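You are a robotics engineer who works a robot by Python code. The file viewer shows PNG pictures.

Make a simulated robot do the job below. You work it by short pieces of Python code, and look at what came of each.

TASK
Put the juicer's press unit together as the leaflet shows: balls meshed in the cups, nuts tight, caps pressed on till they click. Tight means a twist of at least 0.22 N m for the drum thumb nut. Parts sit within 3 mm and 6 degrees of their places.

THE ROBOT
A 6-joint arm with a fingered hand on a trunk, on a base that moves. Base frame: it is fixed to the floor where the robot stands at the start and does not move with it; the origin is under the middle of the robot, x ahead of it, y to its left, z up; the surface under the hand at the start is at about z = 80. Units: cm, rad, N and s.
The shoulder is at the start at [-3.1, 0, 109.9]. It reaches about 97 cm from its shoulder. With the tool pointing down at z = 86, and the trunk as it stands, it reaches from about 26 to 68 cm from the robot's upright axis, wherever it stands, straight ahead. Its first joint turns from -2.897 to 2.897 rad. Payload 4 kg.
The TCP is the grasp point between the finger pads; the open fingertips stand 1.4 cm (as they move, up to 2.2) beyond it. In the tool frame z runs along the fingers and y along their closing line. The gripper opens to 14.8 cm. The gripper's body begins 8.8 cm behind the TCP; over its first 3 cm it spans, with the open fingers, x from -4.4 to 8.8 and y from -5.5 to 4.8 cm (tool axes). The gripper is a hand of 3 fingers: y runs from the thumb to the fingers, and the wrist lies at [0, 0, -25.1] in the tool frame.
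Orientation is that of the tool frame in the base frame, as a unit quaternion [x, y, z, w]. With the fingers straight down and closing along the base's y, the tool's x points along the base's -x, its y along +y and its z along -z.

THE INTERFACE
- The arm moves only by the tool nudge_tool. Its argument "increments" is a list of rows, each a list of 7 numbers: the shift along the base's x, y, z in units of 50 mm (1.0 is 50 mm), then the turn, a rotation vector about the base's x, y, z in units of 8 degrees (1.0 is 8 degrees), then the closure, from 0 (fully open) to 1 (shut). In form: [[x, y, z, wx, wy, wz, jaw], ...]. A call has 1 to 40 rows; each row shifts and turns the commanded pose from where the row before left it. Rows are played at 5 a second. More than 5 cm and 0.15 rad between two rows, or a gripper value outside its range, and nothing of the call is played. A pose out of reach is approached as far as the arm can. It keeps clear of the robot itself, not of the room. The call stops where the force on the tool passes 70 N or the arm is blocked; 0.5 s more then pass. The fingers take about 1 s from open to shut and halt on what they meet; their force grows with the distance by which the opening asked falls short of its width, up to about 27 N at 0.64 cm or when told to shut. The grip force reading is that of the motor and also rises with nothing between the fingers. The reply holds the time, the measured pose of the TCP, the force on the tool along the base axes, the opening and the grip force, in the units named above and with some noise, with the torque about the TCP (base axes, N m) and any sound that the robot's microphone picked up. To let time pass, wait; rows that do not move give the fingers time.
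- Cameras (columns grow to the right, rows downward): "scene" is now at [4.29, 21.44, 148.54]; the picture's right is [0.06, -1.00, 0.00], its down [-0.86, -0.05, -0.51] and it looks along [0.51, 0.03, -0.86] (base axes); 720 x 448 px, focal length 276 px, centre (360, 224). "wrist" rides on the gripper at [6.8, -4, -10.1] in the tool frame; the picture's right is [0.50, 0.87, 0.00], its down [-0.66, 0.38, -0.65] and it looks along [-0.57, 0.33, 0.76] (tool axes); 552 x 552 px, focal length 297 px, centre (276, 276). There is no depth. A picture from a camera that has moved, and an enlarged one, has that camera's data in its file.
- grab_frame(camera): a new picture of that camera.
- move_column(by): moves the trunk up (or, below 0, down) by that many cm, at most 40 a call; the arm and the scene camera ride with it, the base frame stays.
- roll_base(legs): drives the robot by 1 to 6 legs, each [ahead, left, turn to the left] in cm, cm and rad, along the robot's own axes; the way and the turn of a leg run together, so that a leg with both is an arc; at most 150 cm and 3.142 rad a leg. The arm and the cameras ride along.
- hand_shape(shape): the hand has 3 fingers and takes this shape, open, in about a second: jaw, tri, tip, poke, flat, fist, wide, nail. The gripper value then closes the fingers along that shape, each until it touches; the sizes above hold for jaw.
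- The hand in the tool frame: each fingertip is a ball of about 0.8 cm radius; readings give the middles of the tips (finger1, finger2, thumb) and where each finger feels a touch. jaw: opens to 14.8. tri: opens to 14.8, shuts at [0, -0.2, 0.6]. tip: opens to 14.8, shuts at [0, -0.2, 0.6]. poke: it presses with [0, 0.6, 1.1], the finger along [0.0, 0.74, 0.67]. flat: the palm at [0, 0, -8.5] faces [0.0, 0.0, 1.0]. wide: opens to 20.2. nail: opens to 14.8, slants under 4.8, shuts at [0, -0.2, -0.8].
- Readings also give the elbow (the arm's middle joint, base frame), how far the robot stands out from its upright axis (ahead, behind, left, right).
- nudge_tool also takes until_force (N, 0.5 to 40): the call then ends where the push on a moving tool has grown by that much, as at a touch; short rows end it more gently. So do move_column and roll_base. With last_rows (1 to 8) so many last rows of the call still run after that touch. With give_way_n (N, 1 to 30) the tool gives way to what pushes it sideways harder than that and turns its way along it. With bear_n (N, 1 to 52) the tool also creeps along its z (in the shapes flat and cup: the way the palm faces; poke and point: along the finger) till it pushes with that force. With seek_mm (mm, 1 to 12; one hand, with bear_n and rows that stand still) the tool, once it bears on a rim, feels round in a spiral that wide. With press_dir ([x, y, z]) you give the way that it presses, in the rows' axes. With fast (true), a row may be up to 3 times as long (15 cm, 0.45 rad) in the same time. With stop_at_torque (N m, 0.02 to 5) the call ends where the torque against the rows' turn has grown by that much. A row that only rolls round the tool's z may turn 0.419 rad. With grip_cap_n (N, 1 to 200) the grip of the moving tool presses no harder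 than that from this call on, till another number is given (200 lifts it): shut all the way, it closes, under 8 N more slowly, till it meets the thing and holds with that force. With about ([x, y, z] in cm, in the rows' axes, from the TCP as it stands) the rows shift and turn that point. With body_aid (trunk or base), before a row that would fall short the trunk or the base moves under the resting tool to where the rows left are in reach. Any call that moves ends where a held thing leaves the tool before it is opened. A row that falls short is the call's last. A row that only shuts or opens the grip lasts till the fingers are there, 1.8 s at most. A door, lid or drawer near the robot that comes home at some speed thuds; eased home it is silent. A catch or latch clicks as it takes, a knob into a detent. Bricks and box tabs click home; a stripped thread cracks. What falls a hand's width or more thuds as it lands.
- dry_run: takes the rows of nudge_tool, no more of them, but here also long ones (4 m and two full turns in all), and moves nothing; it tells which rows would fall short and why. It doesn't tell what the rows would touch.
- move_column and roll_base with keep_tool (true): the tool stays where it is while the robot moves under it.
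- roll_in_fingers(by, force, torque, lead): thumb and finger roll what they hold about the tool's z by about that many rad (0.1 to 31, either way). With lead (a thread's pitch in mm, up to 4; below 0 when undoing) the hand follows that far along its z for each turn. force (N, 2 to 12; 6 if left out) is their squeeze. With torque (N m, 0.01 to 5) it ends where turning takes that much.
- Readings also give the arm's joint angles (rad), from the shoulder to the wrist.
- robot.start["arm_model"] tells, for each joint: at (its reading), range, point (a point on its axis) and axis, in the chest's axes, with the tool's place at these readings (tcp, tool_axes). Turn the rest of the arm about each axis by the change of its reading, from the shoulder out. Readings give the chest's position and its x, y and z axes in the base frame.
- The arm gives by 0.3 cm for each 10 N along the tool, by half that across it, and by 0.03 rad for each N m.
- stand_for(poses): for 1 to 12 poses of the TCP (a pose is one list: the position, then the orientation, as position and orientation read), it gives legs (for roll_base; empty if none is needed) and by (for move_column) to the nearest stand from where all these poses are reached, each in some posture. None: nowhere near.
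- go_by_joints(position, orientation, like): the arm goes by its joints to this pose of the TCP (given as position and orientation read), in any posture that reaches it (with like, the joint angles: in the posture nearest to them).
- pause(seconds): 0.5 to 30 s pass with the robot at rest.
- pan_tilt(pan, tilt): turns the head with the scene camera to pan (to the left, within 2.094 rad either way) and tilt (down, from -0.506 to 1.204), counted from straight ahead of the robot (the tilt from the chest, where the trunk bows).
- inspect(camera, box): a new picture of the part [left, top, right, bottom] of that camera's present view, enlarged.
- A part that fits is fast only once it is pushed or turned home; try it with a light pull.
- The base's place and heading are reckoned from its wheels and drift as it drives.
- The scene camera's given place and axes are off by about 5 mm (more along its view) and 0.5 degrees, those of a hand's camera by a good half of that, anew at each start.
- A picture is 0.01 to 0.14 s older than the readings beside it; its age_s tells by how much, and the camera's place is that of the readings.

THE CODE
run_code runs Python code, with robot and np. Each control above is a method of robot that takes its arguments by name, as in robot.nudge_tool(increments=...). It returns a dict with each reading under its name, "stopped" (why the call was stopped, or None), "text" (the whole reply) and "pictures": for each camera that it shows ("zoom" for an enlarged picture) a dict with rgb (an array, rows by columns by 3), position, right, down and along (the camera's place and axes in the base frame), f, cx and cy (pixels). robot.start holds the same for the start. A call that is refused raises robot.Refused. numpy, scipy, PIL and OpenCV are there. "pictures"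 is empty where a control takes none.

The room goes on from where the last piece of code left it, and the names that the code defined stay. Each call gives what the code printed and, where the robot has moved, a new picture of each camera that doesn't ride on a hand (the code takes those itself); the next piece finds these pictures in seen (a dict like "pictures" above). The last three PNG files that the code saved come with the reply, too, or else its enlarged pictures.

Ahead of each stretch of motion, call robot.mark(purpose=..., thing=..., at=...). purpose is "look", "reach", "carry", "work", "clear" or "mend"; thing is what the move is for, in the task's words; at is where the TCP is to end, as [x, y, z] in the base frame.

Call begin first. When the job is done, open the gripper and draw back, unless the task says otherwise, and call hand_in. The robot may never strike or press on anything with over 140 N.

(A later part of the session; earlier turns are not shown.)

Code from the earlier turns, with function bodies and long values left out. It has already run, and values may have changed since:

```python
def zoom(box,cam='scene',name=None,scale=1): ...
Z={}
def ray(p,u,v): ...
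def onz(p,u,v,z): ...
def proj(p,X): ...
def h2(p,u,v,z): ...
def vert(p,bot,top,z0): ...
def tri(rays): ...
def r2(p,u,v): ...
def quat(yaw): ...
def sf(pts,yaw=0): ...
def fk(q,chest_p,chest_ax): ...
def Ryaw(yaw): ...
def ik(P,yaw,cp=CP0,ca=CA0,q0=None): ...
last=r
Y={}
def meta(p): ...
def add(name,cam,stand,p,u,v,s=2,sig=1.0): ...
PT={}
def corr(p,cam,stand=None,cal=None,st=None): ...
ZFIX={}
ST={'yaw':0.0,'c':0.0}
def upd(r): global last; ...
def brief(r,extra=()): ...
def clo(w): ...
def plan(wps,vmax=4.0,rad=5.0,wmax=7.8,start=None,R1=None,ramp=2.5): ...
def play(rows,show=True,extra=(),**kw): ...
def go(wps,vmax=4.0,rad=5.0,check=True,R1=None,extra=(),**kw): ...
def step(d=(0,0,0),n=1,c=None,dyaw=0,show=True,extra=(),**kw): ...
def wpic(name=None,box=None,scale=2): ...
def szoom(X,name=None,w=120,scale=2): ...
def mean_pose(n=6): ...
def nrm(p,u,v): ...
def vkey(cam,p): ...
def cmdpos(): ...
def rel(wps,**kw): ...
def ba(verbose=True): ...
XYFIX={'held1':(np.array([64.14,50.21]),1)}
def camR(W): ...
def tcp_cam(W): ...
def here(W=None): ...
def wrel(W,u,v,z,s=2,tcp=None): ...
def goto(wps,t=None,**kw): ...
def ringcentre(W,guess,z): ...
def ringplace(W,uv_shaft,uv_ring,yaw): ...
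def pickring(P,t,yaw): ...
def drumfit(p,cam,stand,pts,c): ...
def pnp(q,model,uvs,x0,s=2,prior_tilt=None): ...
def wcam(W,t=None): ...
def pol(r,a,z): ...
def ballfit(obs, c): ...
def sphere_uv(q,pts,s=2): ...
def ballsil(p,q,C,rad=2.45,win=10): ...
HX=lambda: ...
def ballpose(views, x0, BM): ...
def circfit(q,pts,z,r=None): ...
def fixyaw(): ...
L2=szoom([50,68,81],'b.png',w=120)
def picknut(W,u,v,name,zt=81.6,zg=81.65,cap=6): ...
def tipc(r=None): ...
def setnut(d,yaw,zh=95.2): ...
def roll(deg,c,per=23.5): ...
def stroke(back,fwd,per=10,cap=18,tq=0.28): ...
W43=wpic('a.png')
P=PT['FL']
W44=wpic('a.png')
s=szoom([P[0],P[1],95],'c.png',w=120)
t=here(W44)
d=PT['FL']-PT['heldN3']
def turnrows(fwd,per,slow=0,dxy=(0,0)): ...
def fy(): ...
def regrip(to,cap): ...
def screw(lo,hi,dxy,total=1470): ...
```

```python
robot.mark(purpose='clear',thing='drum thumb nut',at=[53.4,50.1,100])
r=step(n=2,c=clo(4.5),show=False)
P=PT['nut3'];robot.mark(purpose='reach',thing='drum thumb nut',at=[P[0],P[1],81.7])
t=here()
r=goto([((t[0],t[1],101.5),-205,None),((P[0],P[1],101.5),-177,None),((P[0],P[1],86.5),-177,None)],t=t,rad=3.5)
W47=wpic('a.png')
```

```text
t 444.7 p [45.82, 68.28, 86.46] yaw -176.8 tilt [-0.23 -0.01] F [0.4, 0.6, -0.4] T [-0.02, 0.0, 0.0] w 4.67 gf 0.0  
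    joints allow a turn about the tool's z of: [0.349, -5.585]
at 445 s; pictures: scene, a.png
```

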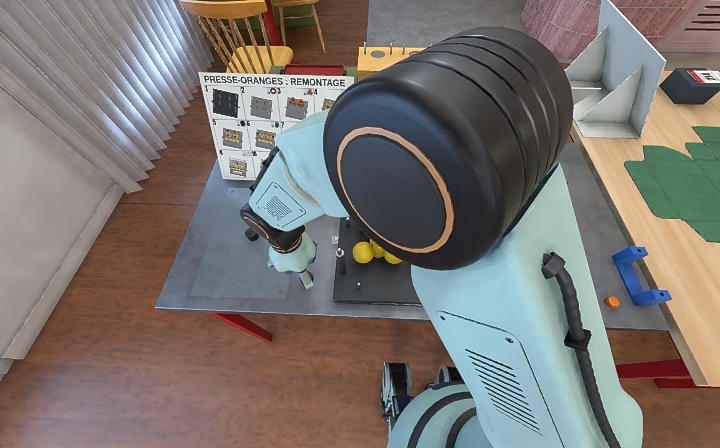

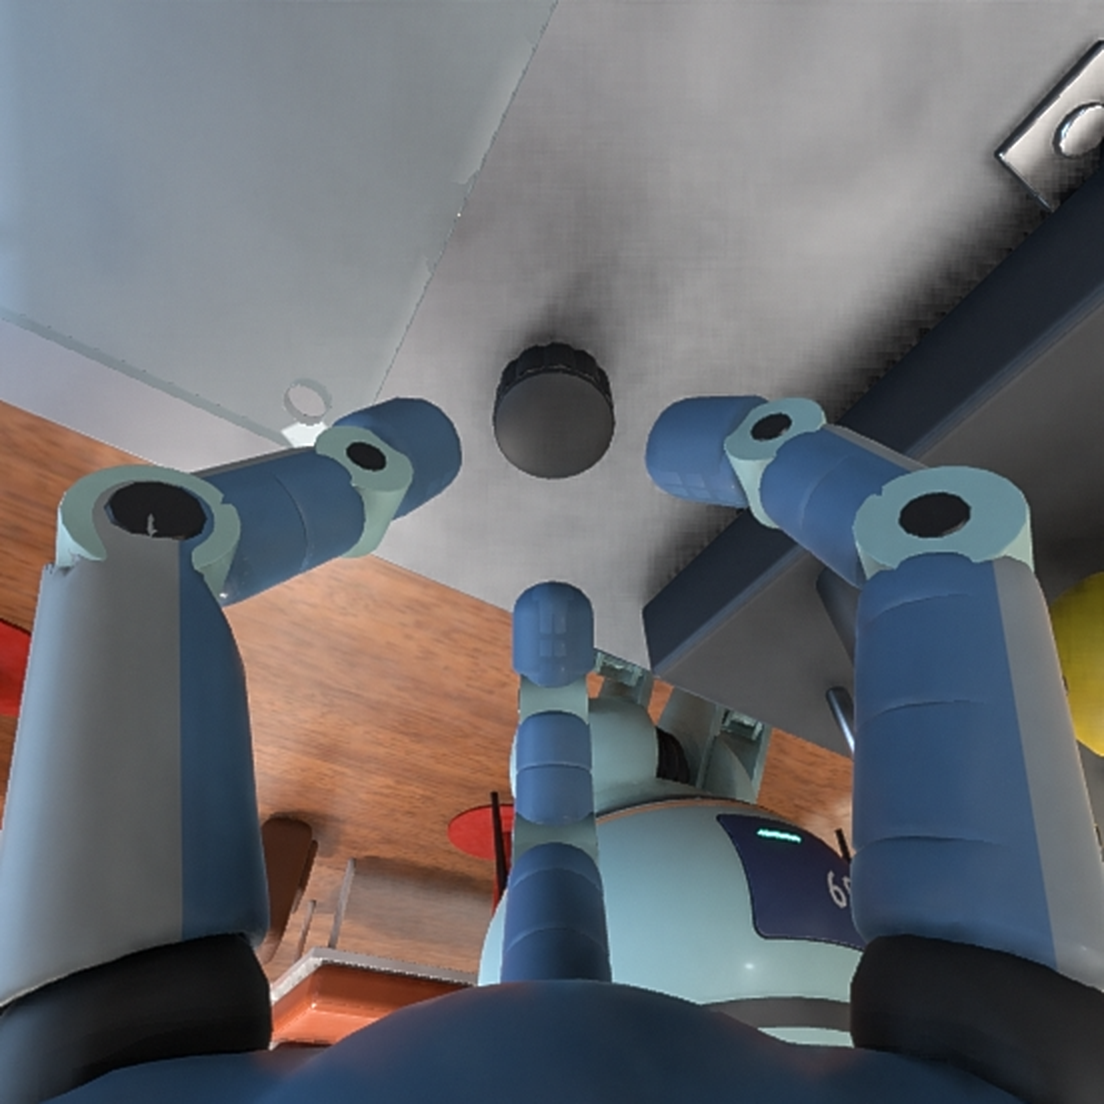

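```python
add('covholeF','w',3,W47,308,400,sig=1);add('covholeF','s',2,L2,351,838);add('covholeF','s',0,Z['l3'],503,338,s=1)
t=picknut(W47,554,423,'nut3');print(t)
P=PT['FR'];robot.mark(purpose='carry',thing='drum thumb nut',at=[P[0],P[1],93.8])
r=goto([((t[0],t[1],102),-160,None),((P[0],P[1],102),-30,None),((P[0],P[1],98.2),-30,None)],t=t,rad=3.5,vmax=3.5,extra=('fingertips',))
W48=wpic('a.png');s=szoom([P[0],P[1],95],'c.png',w=120)
```

```text
seen [45.74 68.13 81.6 ] fit [45.91 68.23 81.51]
t 445.9 p [45.57, 68.07, 82.15] yaw -176.9 tilt [0.23 0.01] F [-0.3, 0.0, 0.7] T [0.02, -0.03, 0.01] w 4.67 gf 0.1  
    joints allow a turn about the tool's z of: [0.349, -5.585]
t 448.0 p [45.6, 68.02, 81.67] yaw -177.0 tilt [0.23 0.01] F [0.8, 0.4, 0.2] T [-0.02, -0.02, -0.03] w 3.24 gf 3.9  
    mean force: [-0.16, -0.06, 0.12]
    fingertips: [[1.99, 1.07, 0.49], [-1.79, 1.1, 0.48], [-0.03, -2.32, 0.48]]
    touch: [[1.5, 0.73, 0.46], [-1.3, 0.78, 0.53], [-0.01, -1.61, 0.55]]
    joints allow a turn about the tool's z of: [0.349, -5.585]
[45.64 68.02 81.67]
t 453.5 p [53.71, 36.61, 98.27] yaw -30.2 tilt [-0.17 -0.19] F [-0.5, 0.3, -0.6] T [-0.01, -0.04, -0.01] w 3.15 gf 6.5  
    fingertips: [[1.95, 1.07, 0.63], [-1.79, 1.1, 0.48], [-0.03, -2.32, 0.48]]
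    touch: [[1.47, 0.86, 0.5], [-1.29, 0.73, 0.62], [0.01, -1.67, 0.54]]
    joints allow a turn about the tool's z of: [3.84, -2.094]
at 453 s; pictures: scene, a.png, c.png
```

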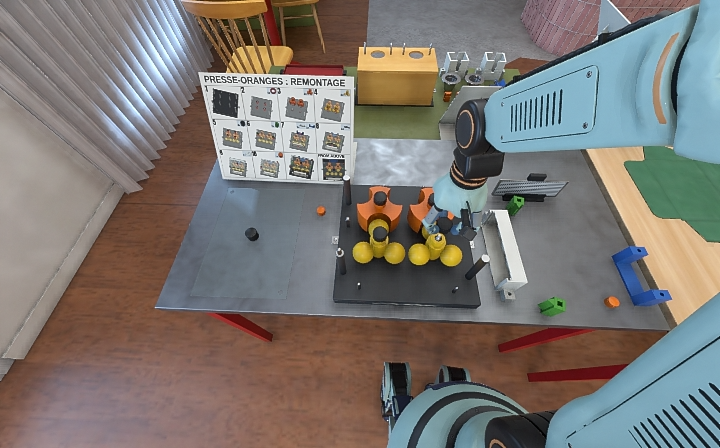

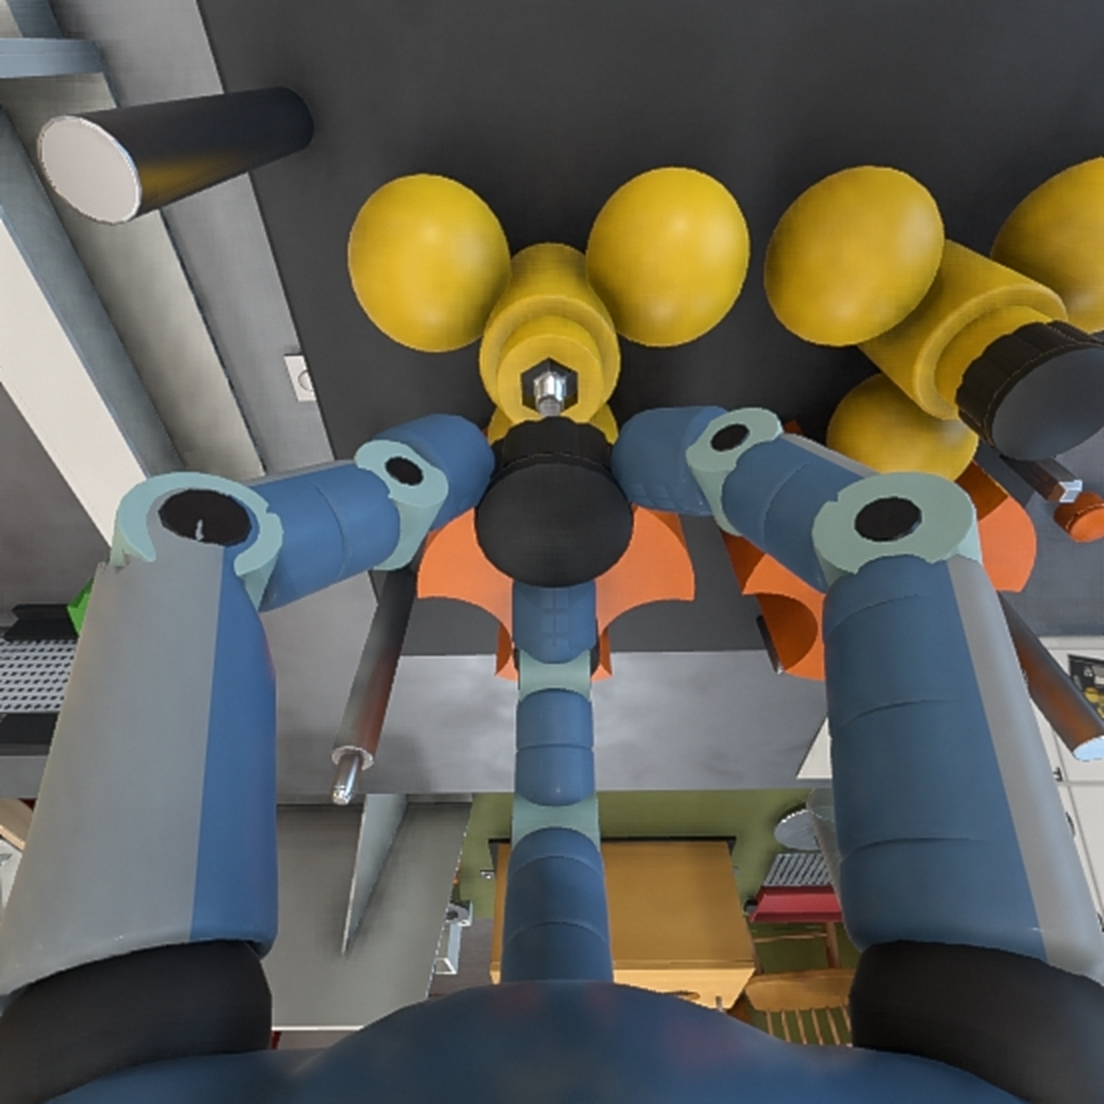

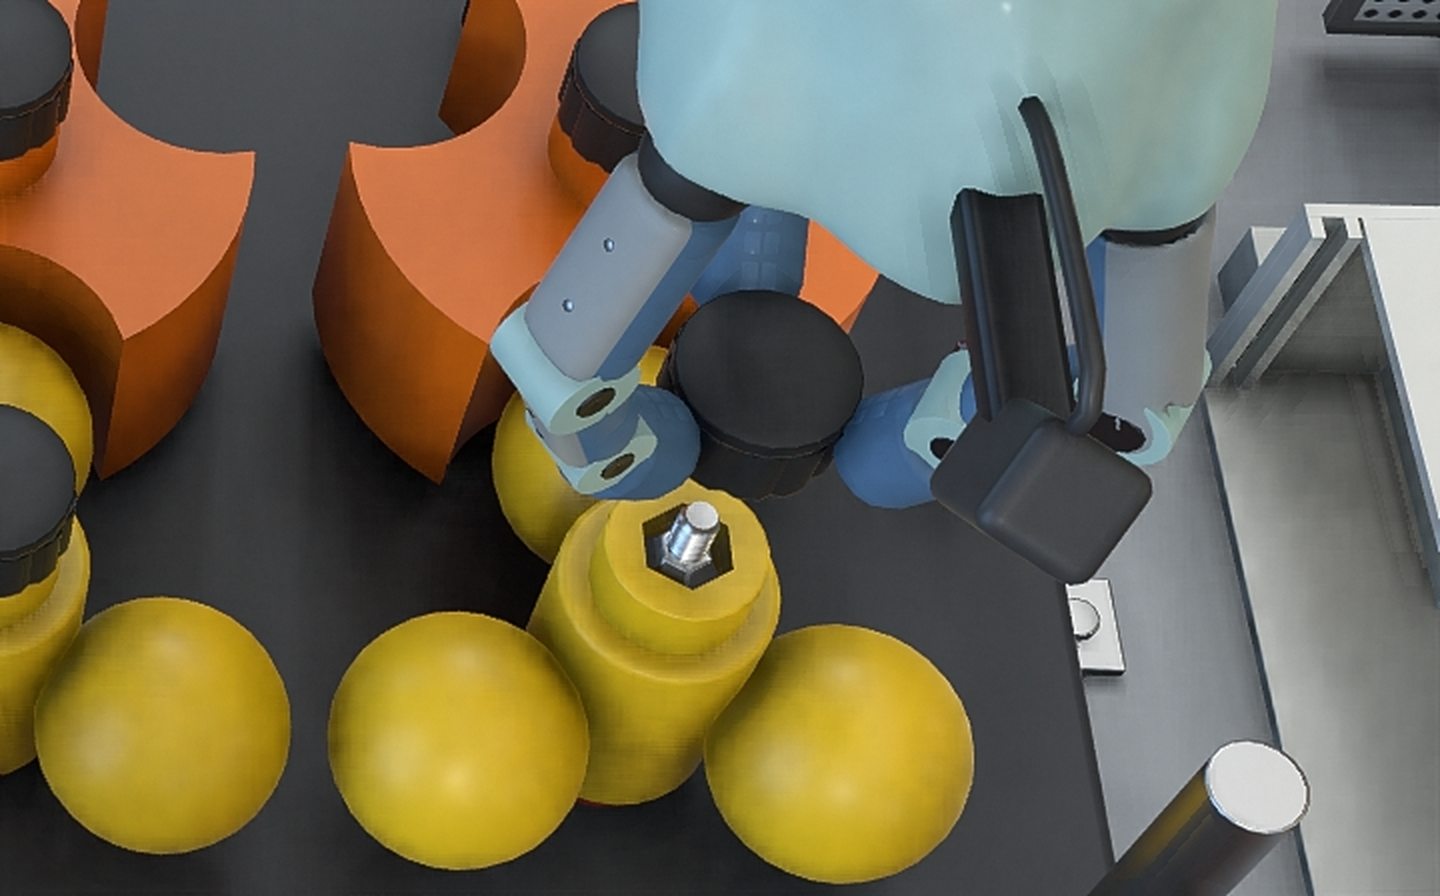

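```python
t=here(W48);print(t,last['position'],cmdpos(),tcp_cam(W48),tipc())
add('heldN4','w',3,W48,553.5,525,sig=.8);add('heldN4','s',3,s,768,368);XYFIX['heldN4']=((t+tipc())[:2],3);ZFIX['heldN4']=t[2]-0.08;PT['heldN4']=t.copy()
for n,u,v,sg in [('FR',549,406,.8),('postFR',90,169,1.5),('postRR',341,800,1)]: add(n,'w',3,W48,u,v,sig=sg)
for n,u,v in [('FR',701,515),('postFR',1257,787)]: add(n,'s',3,s,u,v)
res=ba();d=PT['FR']-PT['heldN4'];print(PT['heldN4'],PT['FR'],d,PT['covholeF'])
assert np.linalg.norm(d[:2])<0.6
r=setnut(d+[-0.04,0,0],-30)
W49=wpic('a.png',box=[176,150,376,350])
```

```text
[53.67 36.65 98.25] [53.71, 36.61, 98.27] [53.7  36.66 98.18] [53.58 36.67 98.31] [-0.06 -0.02  0.  ]
rms 0.4 S [-0.06  0.46 -0.21] [ 0.08 -0.8  -0.08] W [-0.16 -0.11  0.42] [0.38 0.32 0.27] {0: ([0.0, 0.56], 0.05), 1: ([-0.18, 0.2], 0.08), 2: ([-0.16, 0.16], 0.08), 3: ([0.0, 0.0], 0.0)}
[53.65 36.67 98.2 ] [53.65 36.58 92.8 ] [ 0.   -0.08 -5.39] [41.99 74.24 80.13]
t 454.6 p [53.7, 36.51, 95.23] yaw -30.0 tilt [0.17 0.19] F [0.1, 0.2, -0.4] T [0.02, 0.0, 0.0] w 3.1 gf 3.8  
    touch: [[1.41, 0.81, 0.43], [-1.45, 0.83, 0.68], [-0.13, -1.74, 0.51]]
    joints allow a turn about the tool's z of: [3.84, -2.094]
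t 456.5 p [53.61, 36.45, 93.96] yaw -30.1 tilt [0.17 0.19] F [-0.1, -0.5, 0.0] T [0.0, 0.02, -0.01] w 3.13 gf 5.5 STOP: stopped in row 7: the force on the tool changed by as much as was asked; the commanded pose now lies on the row's line, as far along as the tool got
    fingertips: [[1.96, 1.11, 0.51], [-1.73, 1.12, 0.45], [-0.03, -2.32, 0.48]]
    touch: [[1.49, 0.81, 0.46], [-1.28, 0.8, 0.4], [0.07, -1.72, 0.52]]
    joints allow a turn about the tool's z of: [3.84, -2.094]
    stopped in row 7: the force on the tool changed by as much as was asked; the commanded pose now lies on the row's line, as far along as the tool got
[53.68 36.55 93.82]
at 456 s; pictures: scene, a.png
```

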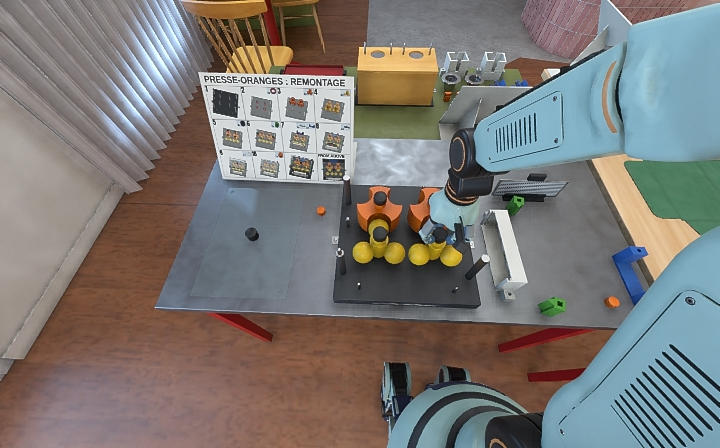

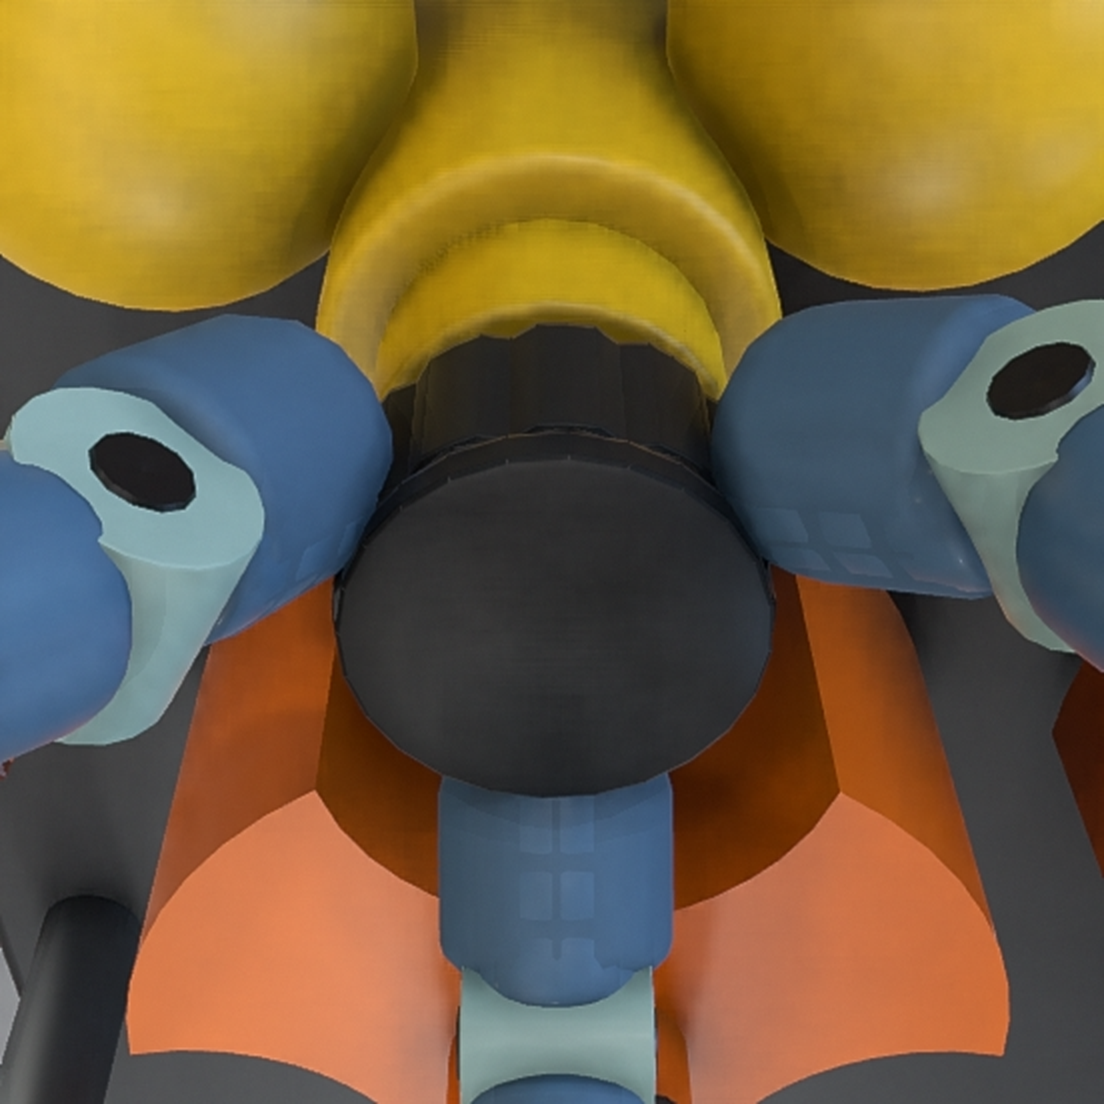

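```python
robot.mark(purpose='work',thing='drum thumb nut',at=[53.65,36.55,93.3])
r=step((0,0,-0.1),n=1,show=False,grip_cap_n=8)
r=screw(-243,82,(-0.04,0.0),total=1480)
W50=wpic('a.png',box=[176,150,376,350])
```

```text
turned 213
t 460.5 p [53.58, 36.6, 93.76] yaw -242.7 tilt [-0.26  0.02] F [-2.2, 0.4, 3.4] T [-0.04, 0.03, 0.03] w 3.06 gf 8.2  
    touch: [[1.47, 0.71, 0.5], [-1.44, 0.88, 0.5], [-0.07, -1.59, 0.49]]
    joints allow a turn about the tool's z of: [0.175, -5.76]
turned 537
t 469.7 p [53.69, 36.48, 93.61] yaw -242.9 tilt [-0.35  0.08] F [-0.4, -0.8, -0.3] T [-0.05, 0.0, 0.01] w 2.98 gf 9.5  
    touch: [[1.34, 0.72, 0.64], [-1.48, 0.78, 0.52], [-0.06, -1.65, 0.46]]
    joints allow a turn about the tool's z of: [0.175, -5.76]
turned 863
t 478.8 p [53.61, 36.55, 93.42] yaw -243.3 tilt [-0.16 -0.04] F [-2.6, 0.0, -0.4] T [-0.07, 0.04, 0.05] w 3.04 gf 10.4  
    touch: [[1.46, 0.82, 0.61], [-1.54, 0.84, 0.63], [0.1, -1.62, 0.58]]
    joints allow a turn about the tool's z of: [0.175, -5.76]
turned 1188
t 487.9 p [53.64, 36.52, 93.26] yaw -242.9 tilt [-0.35  0.08] F [-3.5, 0.3, 0.4] T [-0.02, 0.06, 0.0] w 2.99 gf 9.7  
    touch: [[1.54, 0.97, 0.58], [-1.54, 0.8, 0.57], [0.17, -1.62, 0.45]]
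    joints allow a turn about the tool's z of: [0.175, -5.76]
turned 1479
t 499.6 p [53.64, 36.48, 93.13] yaw -208.5 tilt [-0.33  0.08] F [-0.2, -1.5, 0.5] T [0.02, 0.01, 0.3] w 2.84 gf 17.7 STOP: stopped in row 26: the torque grew by the amount asked; the commanded pose is now the measured one
    touch: [[1.36, 0.89, 0.7], [-1.47, 0.88, 0.56], [-0.06, -1.62, 0.46]]
    joints allow a turn about the tool's z of: [0.698, -5.236]
    stopped in row 26: the torque grew by the amount asked; the commanded pose is now the measured one
at 500 s; pictures: scene, a.png
```

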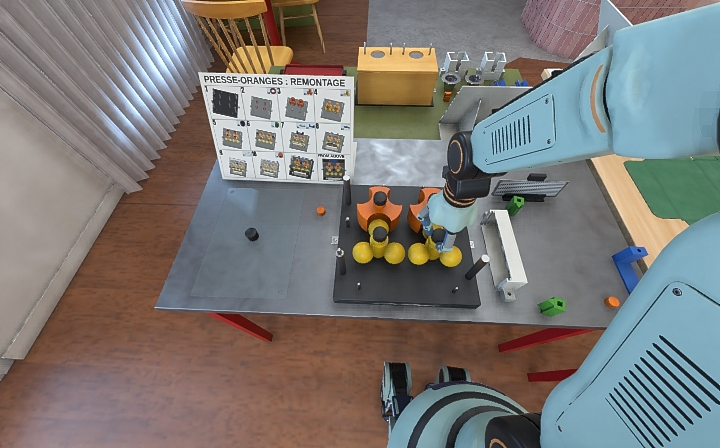

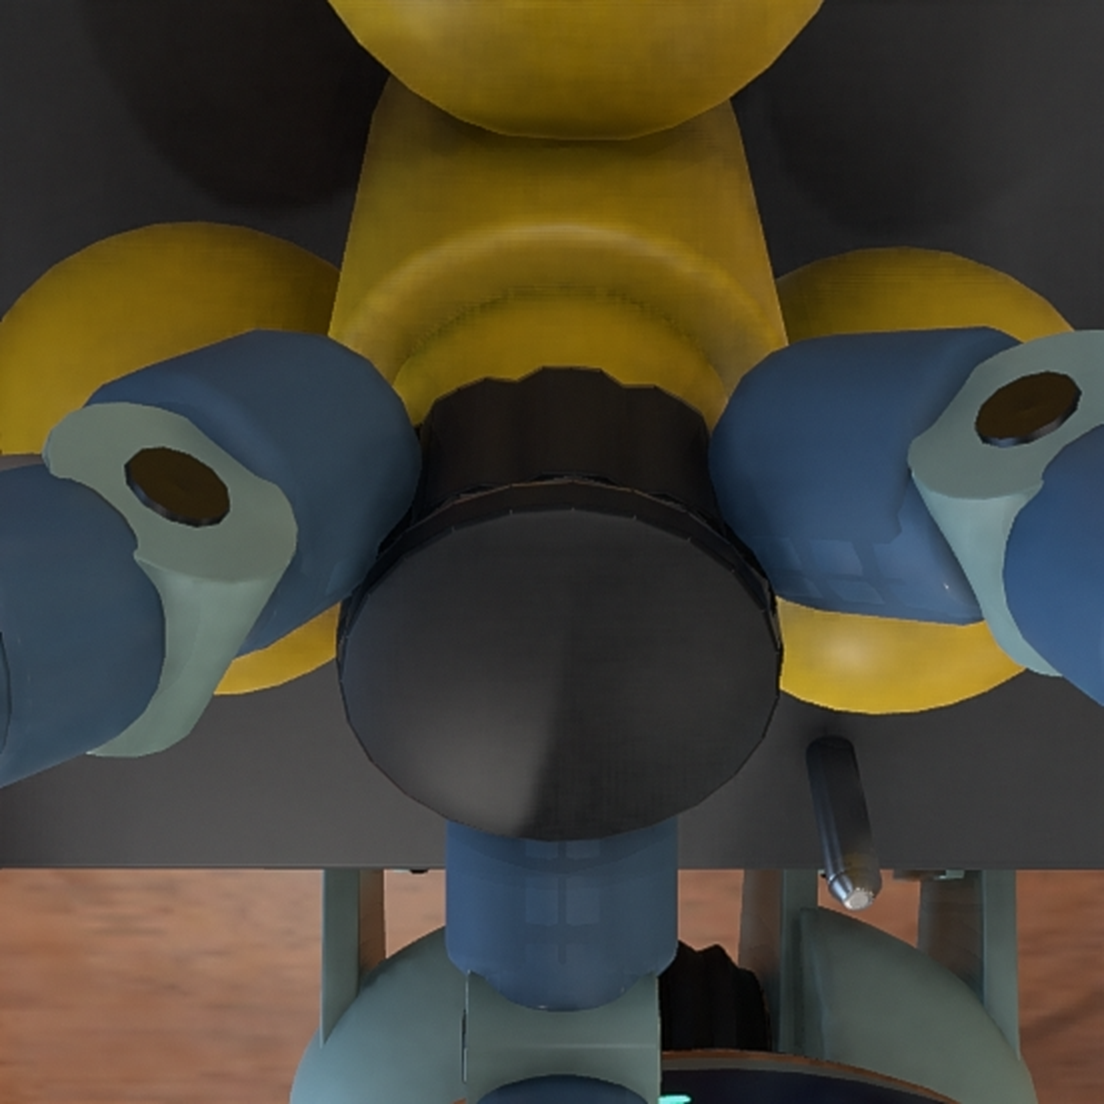

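```python
for n in ('g1','g2','sqL','sqR'): print(n,PT[n])
q=corr(meta(Z['r2']),'s',0);z=PT['g2'][2]
X=np.array([h2(q,u,v,z) for u,v in [(211,663),(315,696),(282,791),(178,757)]]);d=X-X.mean(0);print('g2 top',X.mean(0),np.linalg.norm(d,axis=1),np.degrees(np.arctan2(d[:,1],d[:,0])))
X=np.array([h2(q,u,v,z) for u,v in [(230,700),(275,714),(264,751),(218,737)]]);d=X-X.mean(0);print('g2 hole',np.linalg.norm(d,axis=1),np.degrees(np.arctan2(d[:,1],d[:,0])))
q=corr(meta(Z['r1']),'s',0);z=PT['g1'][2]
X=np.array([h2(q,u,v,z) for u,v in [(447,594),(541,612),(526,677),(427,656)]]);d=X-X.mean(0);print('g1 top',X.mean(0),np.linalg.norm(d,axis=1),np.degrees(np.arctan2(d[:,1],d[:,0])))
q=corr(meta(Y['p2']),'s',1);print('pin',np.linalg.norm(h2(q,1022,697,86.8)-h2(q,1062,697,86.8)),h2(q,1027,770,83.4),h2(q,984,769,83.4))
G1=szoom(PT['g1']-[0,0,2],'a.png',w=80);G2=szoom(PT['g2']-[0,0,2],'b.png',w=80)
Zl=zoom([305,150,361,185],name='c.png',scale=2)
```

```text
g1 [70.32 11.57 85.5 ]
g2 [41.76  8.94 85.5 ]
sqL [60.49 58.5  87.28]
sqR [61.11 28.54 87.27]
g2 top [41.75  8.94 85.5 ] [1.75 1.78 1.75 1.77] [  24.25  -60.24 -156.24  120.07]
g2 hole [0.72 0.72 0.72 0.73] [  28.35  -62.09 -150.97  117.82]
g1 top [70.25 11.52 85.5 ] [1.76 1.76 1.82 1.79] [  34.19  -58.18 -145.28  119.84]
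pin 0.8322106590773879 [60.61 28.06 83.4 ] [60.58 28.99 83.4 ]
at 500 s; pictures: a.png, b.png, c.png
```

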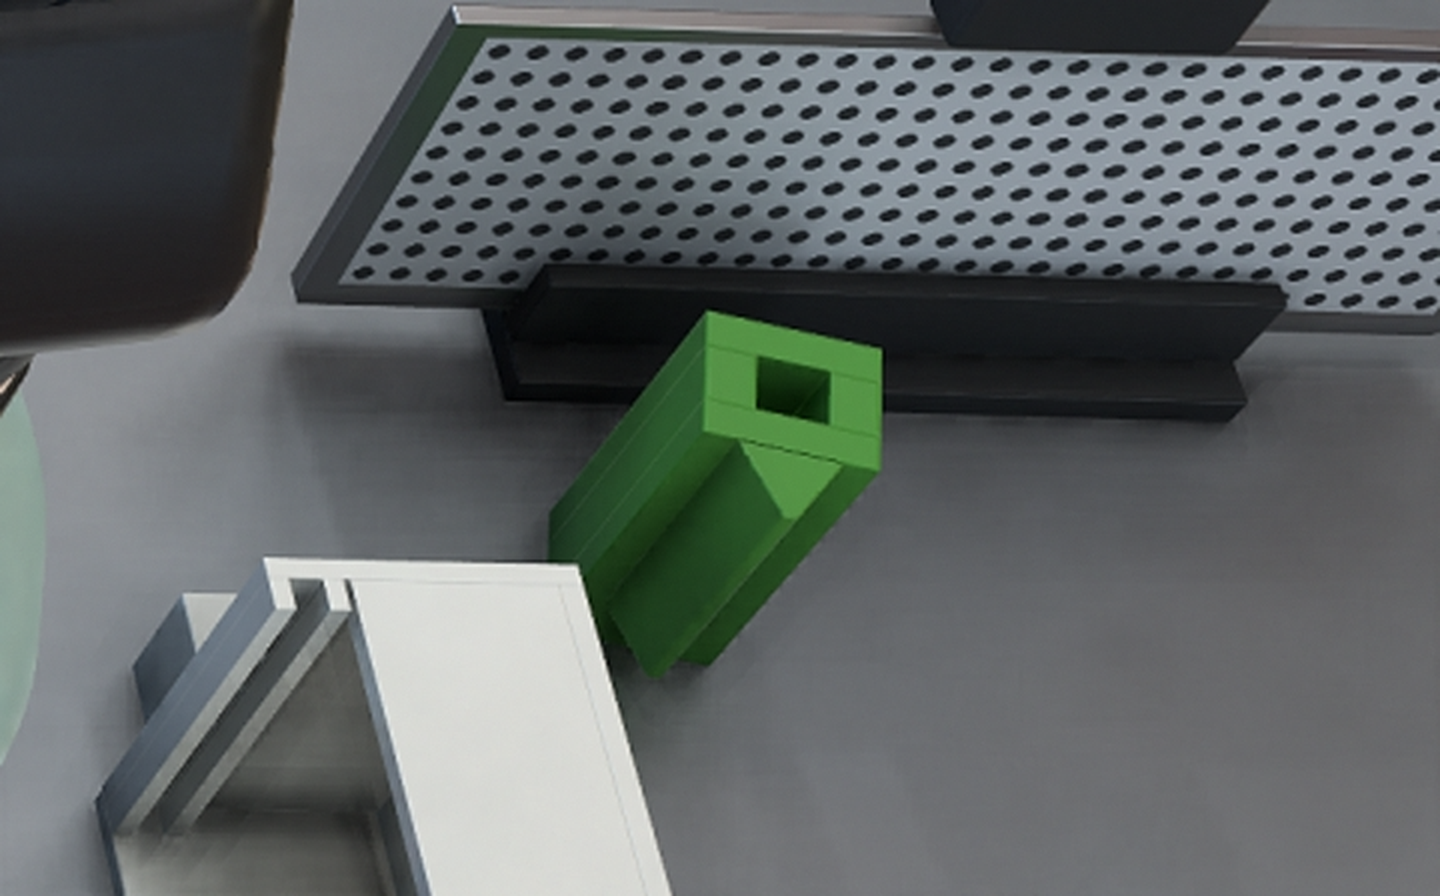

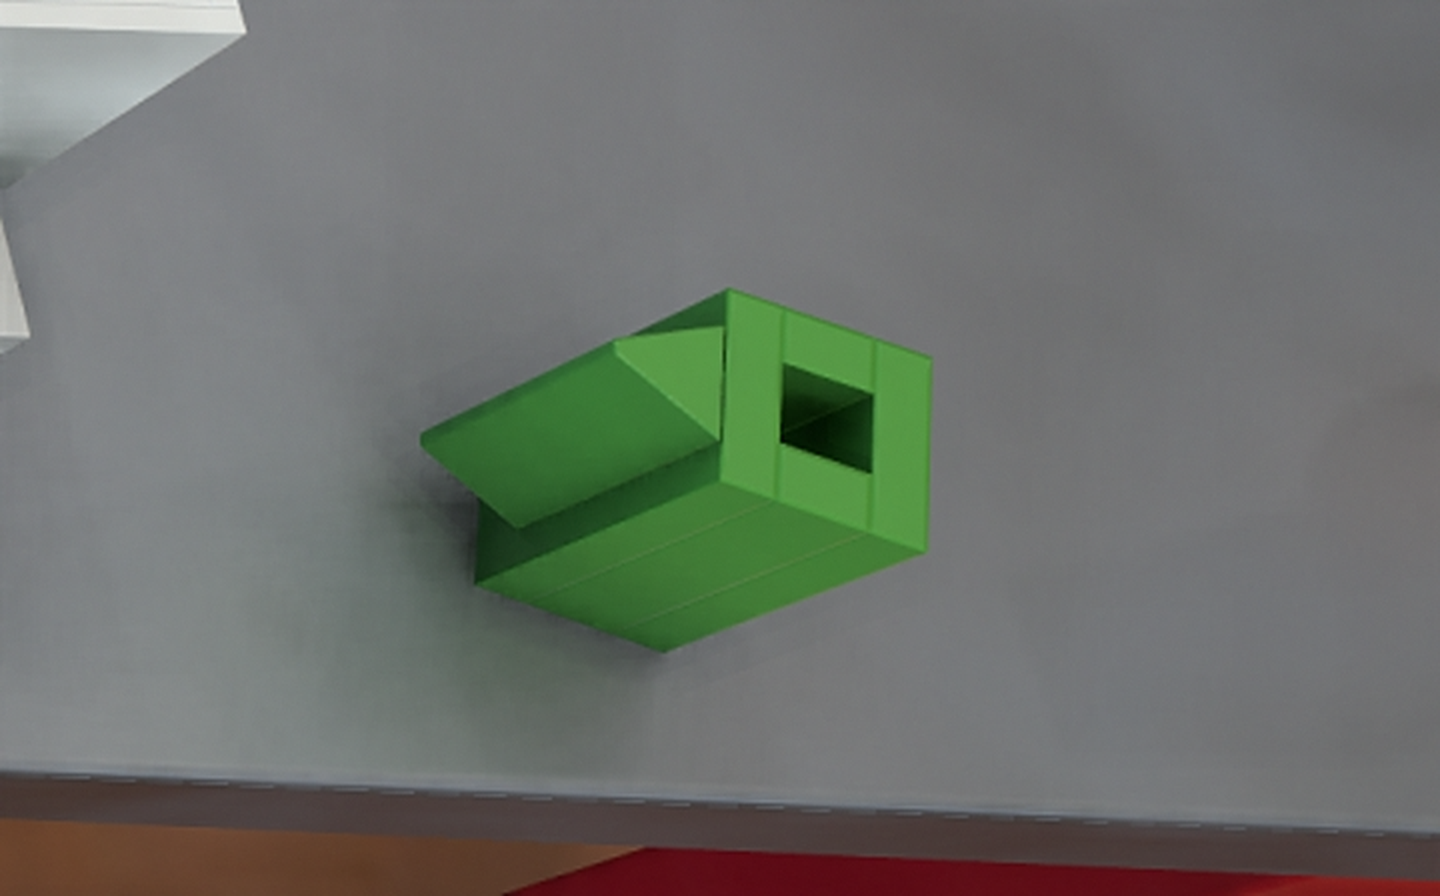

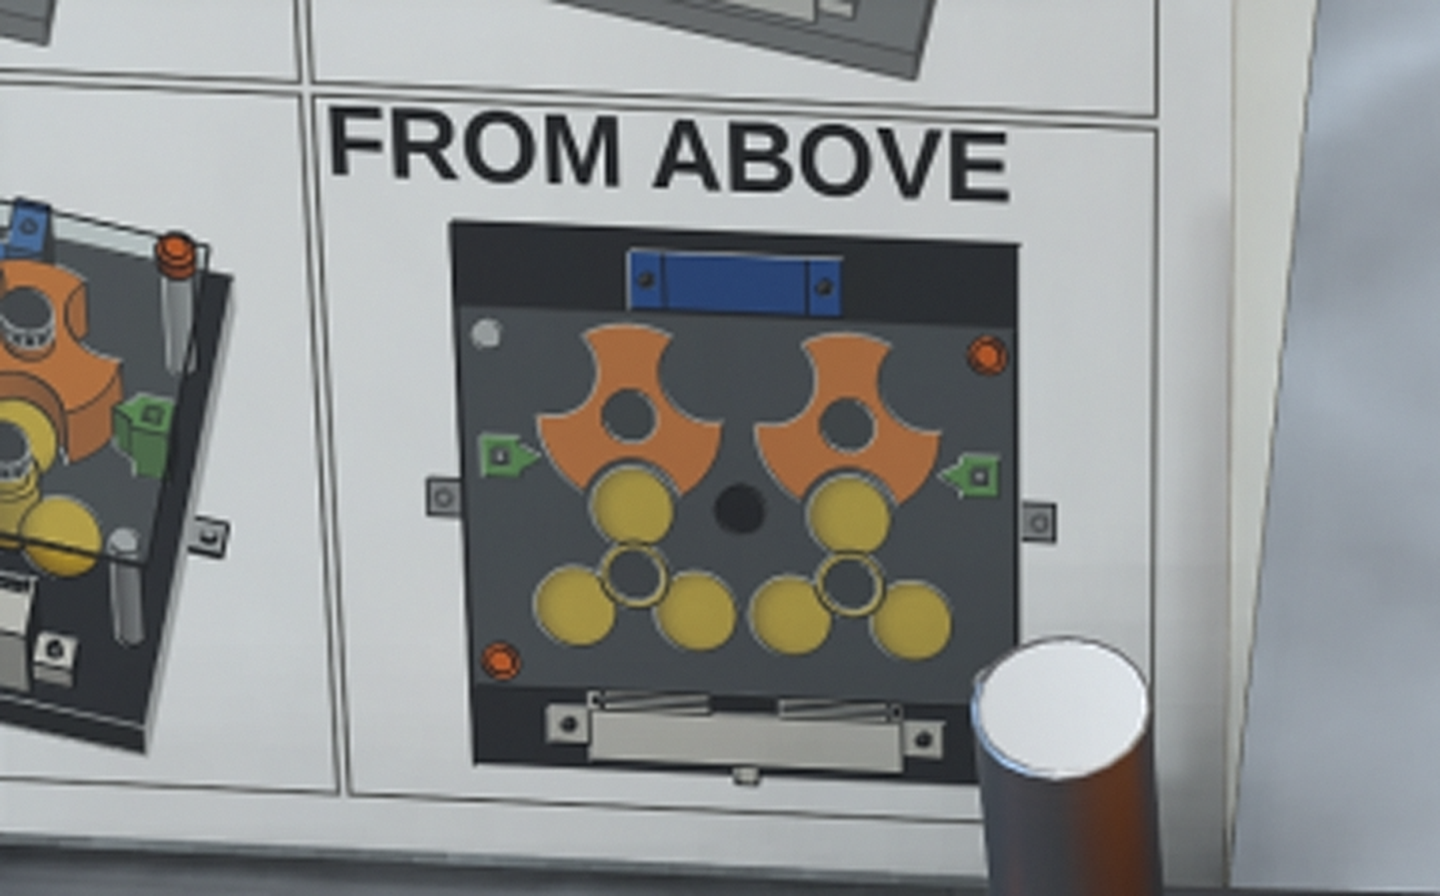

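```python
qs=corr(meta(G2),'s');add('g2','s',3,G2,827,418,sig=1.5);add('g1','s',3,G1,793,388,sig=1.5)
SM=[[1.18,1.31,0],[1.18,-1.31,0],[-1.18,-1.31,0],[-1.18,1.31,0]]
c2,R2=pnp(qs,SM+[[1.18,1.31,-5.55],[-1.18,1.31,-5.55]],[(720,481),(728,288),(933,357),(927,551),(474,583),(665,653)],np.r_[PT['g2'],0,0,1.25],prior_tilt=0.002)
print('blade tip',h2(qs,616,346,c2[2])-c2)
robot.mark(purpose='clear',thing='drum thumb nut',at=[53.6,36.5,100])
r=step(n=2,c=clo(4.6),show=False)
az=72.1;P=PT['g2']+pol(0.36,az,0);robot.mark(purpose='reach',thing='green scraper',at=[P[0],P[1],85.1])
t=here()
r=goto([((t[0],t[1],101),-195,None),((46,14,100),-145,None),((P[0],P[1],96),az-210,None),((P[0],P[1],90),az-210,None)],t=t,rad=4)
W51=wpic('a.png');s=szoom([58,43,90],'b.png',w=170)
```

```text
pnp pos [41.76  9.01 85.54] axis lean [-0.07  0.1 ] yaw 71.61 rms 0.74
blade tip [0.75 2.35 0.  ]
t 504.1 p [41.88, 9.09, 90.02] yaw -137.9 tilt [-0.26  0.02] F [-0.3, 0.4, -0.6] T [0.0, -0.01, 0.01] w 4.62 gf 0.1  
    joints allow a turn about the tool's z of: [2.967, -2.967]
at 504 s; pictures: scene, a.png, b.png
```

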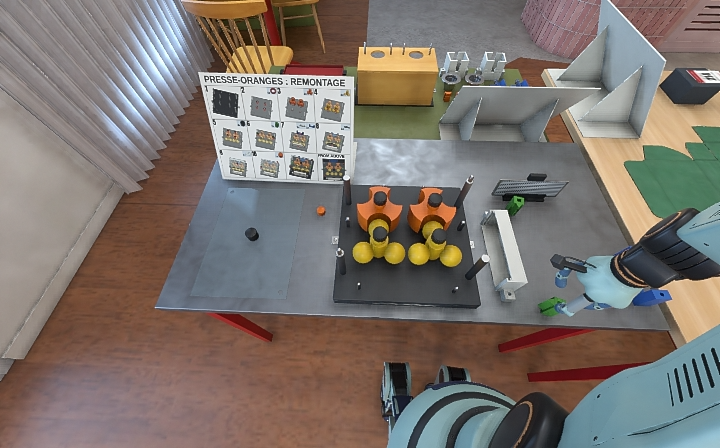

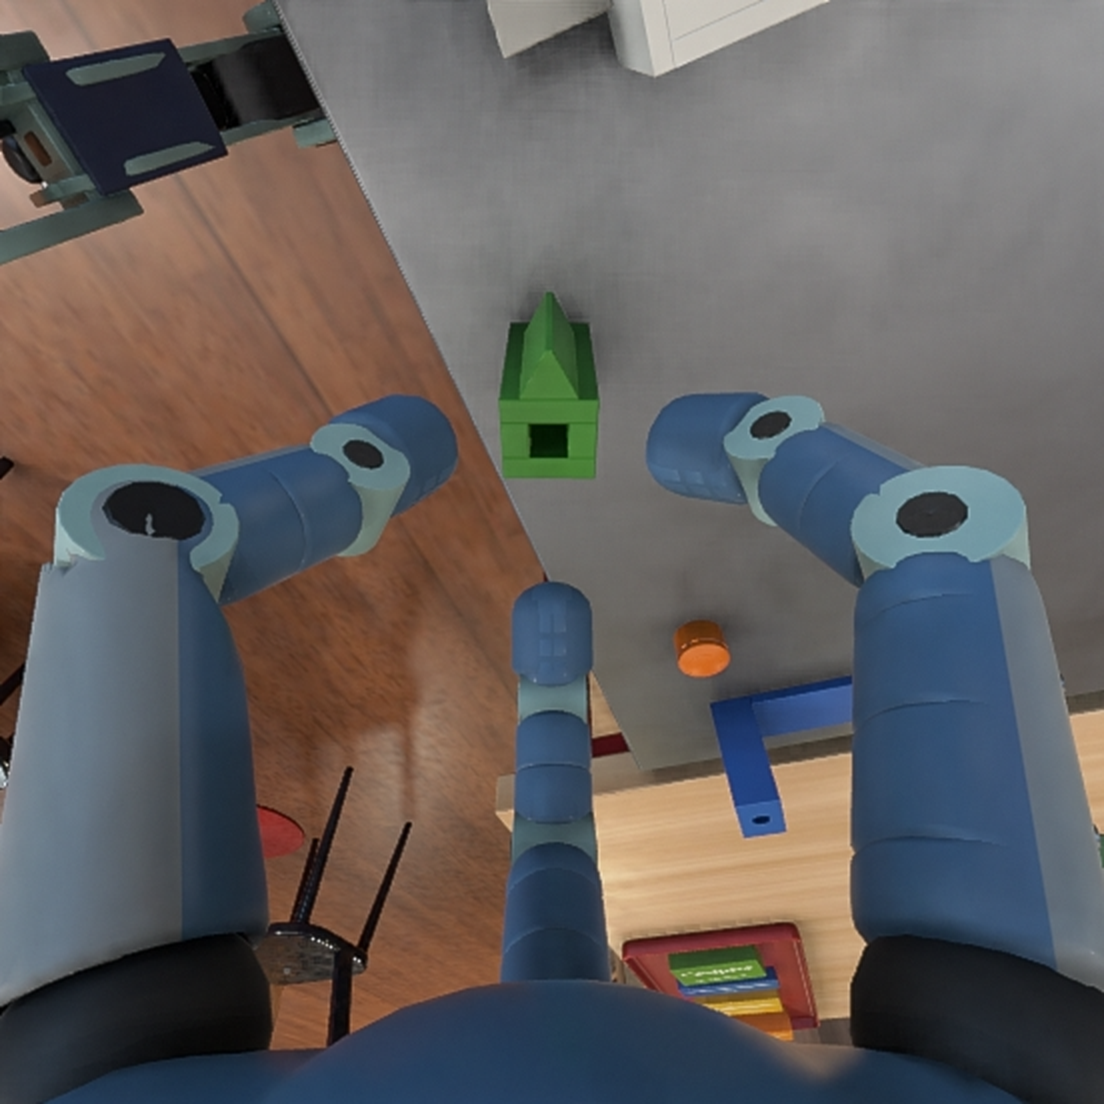

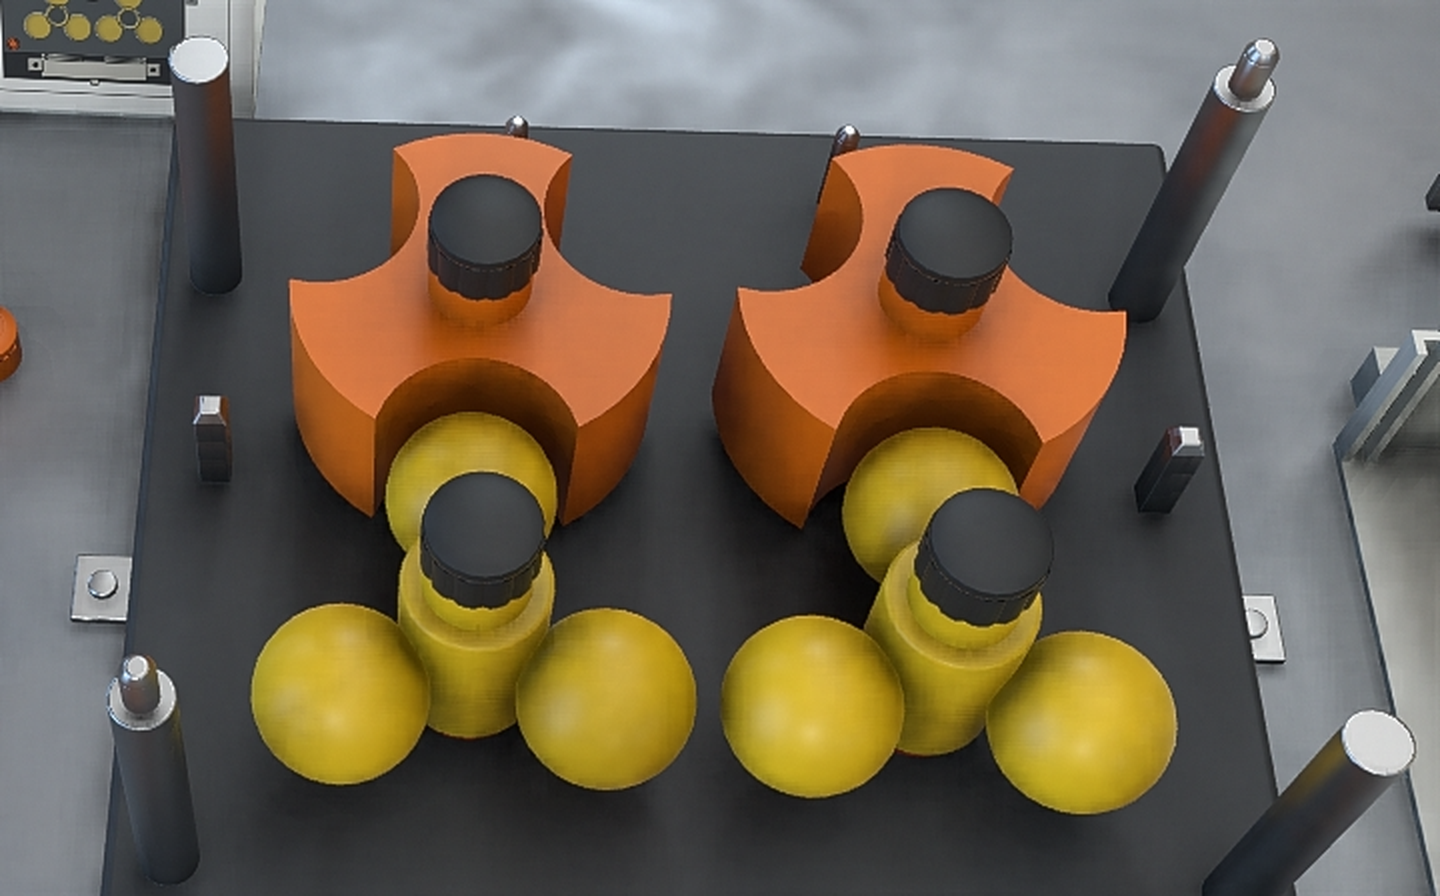

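```python
def zonaxis(q,u,v,P):
    o,d=r2(q,u,v);k=np.dot(P[:2]-o[:2],d[:2])/np.dot(d[:2],d[:2]);return o+k*d
qs=corr(meta(s),'s')
for n,u,v in [('RL',485,219),('RR',955,233),('FL',484,524),('FR',991,542)]: print(n,zonaxis(qs,u,v,PT[n]))
def yawof(q,a,b,z): A,B=h2(q,*a,z),h2(q,*b,z);return np.degrees(np.arctan2(*(A-B)[1::-1]))-90
print('drum yaws',yawof(qs,(289,280),(672,294),90.2),yawof(qs,(738,288),(1126,312),90.2),yawof(qs,(341,694),(606,699),87.2),yawof(qs,(813,706),(1082,722),87.2))
add('g2','w',3,W51,549,441,sig=.7);add('cap2','w',3,W51,704,659,sig=.8);add('blueF','w',3,W51,761,819,sig=.8)
q,t=wcam(W51);X=np.array([h2(q,u,v,85.52) for u,v in [(499,400),(599,400),(596,477),(503,477)]]);c=X.mean(0);d=X-c;an=np.degrees(np.arctan2(d[:,1],d[:,0]));print(c,an)
P=c+pol(0.36,72,0)
goto([((P[0],P[1],87.8),-138,None),((P[0],P[1],87.0),-138,None)],t=t,vmax=2.5)
r=step((0,0,-1.9),n=4,until_force=2,show=False)
r=step(n=2,c=1.0,grip_cap_n=6,extra=('fingertips',))
W52=wpic('a.png',box=[176,150,376,350])
```

```text
RL [63.55 50.39 93.36]
RR [63.82 36.78 93.36]
FL [53.38 50.14 93.34]
FR [53.65 36.57 93.3 ]
drum yaws 0.7204483957743548 -1.066165599963199 2.2332499142283666 -0.3333395653869502
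[41.65  8.81 85.52] [ 119.61   24.46  -59.77 -156.2 ]
t 505.1 p [41.75, 9.21, 87.11] yaw -137.9 tilt [0.21 0.08] F [-0.2, 0.2, -0.4] T [0.02, 0.01, -0.04] w 4.62 gf 0.0  
    joints allow a turn about the tool's z of: [3.142, -2.793]
t 507.8 p [41.7, 9.21, 85.13] yaw -137.9 tilt [ 0.25 -0.02] F [0.4, -1.0, -0.5] T [0.01, -0.03, 0.04] w 2.85 gf 6.1  
    mean force: [0.21, -0.2, 0.41]
    fingertips: [[1.89, 1.13, 0.57], [-1.88, 1.01, 0.65], [-0.05, -2.19, 0.52]]
    touch: [[1.53, 0.62, 0.58], [-1.26, 0.65, 0.63], [0.05, -1.68, 0.53]]
    joints allow a turn about the tool's z of: [3.142, -2.793]
at 508 s; pictures: scene, a.png
```

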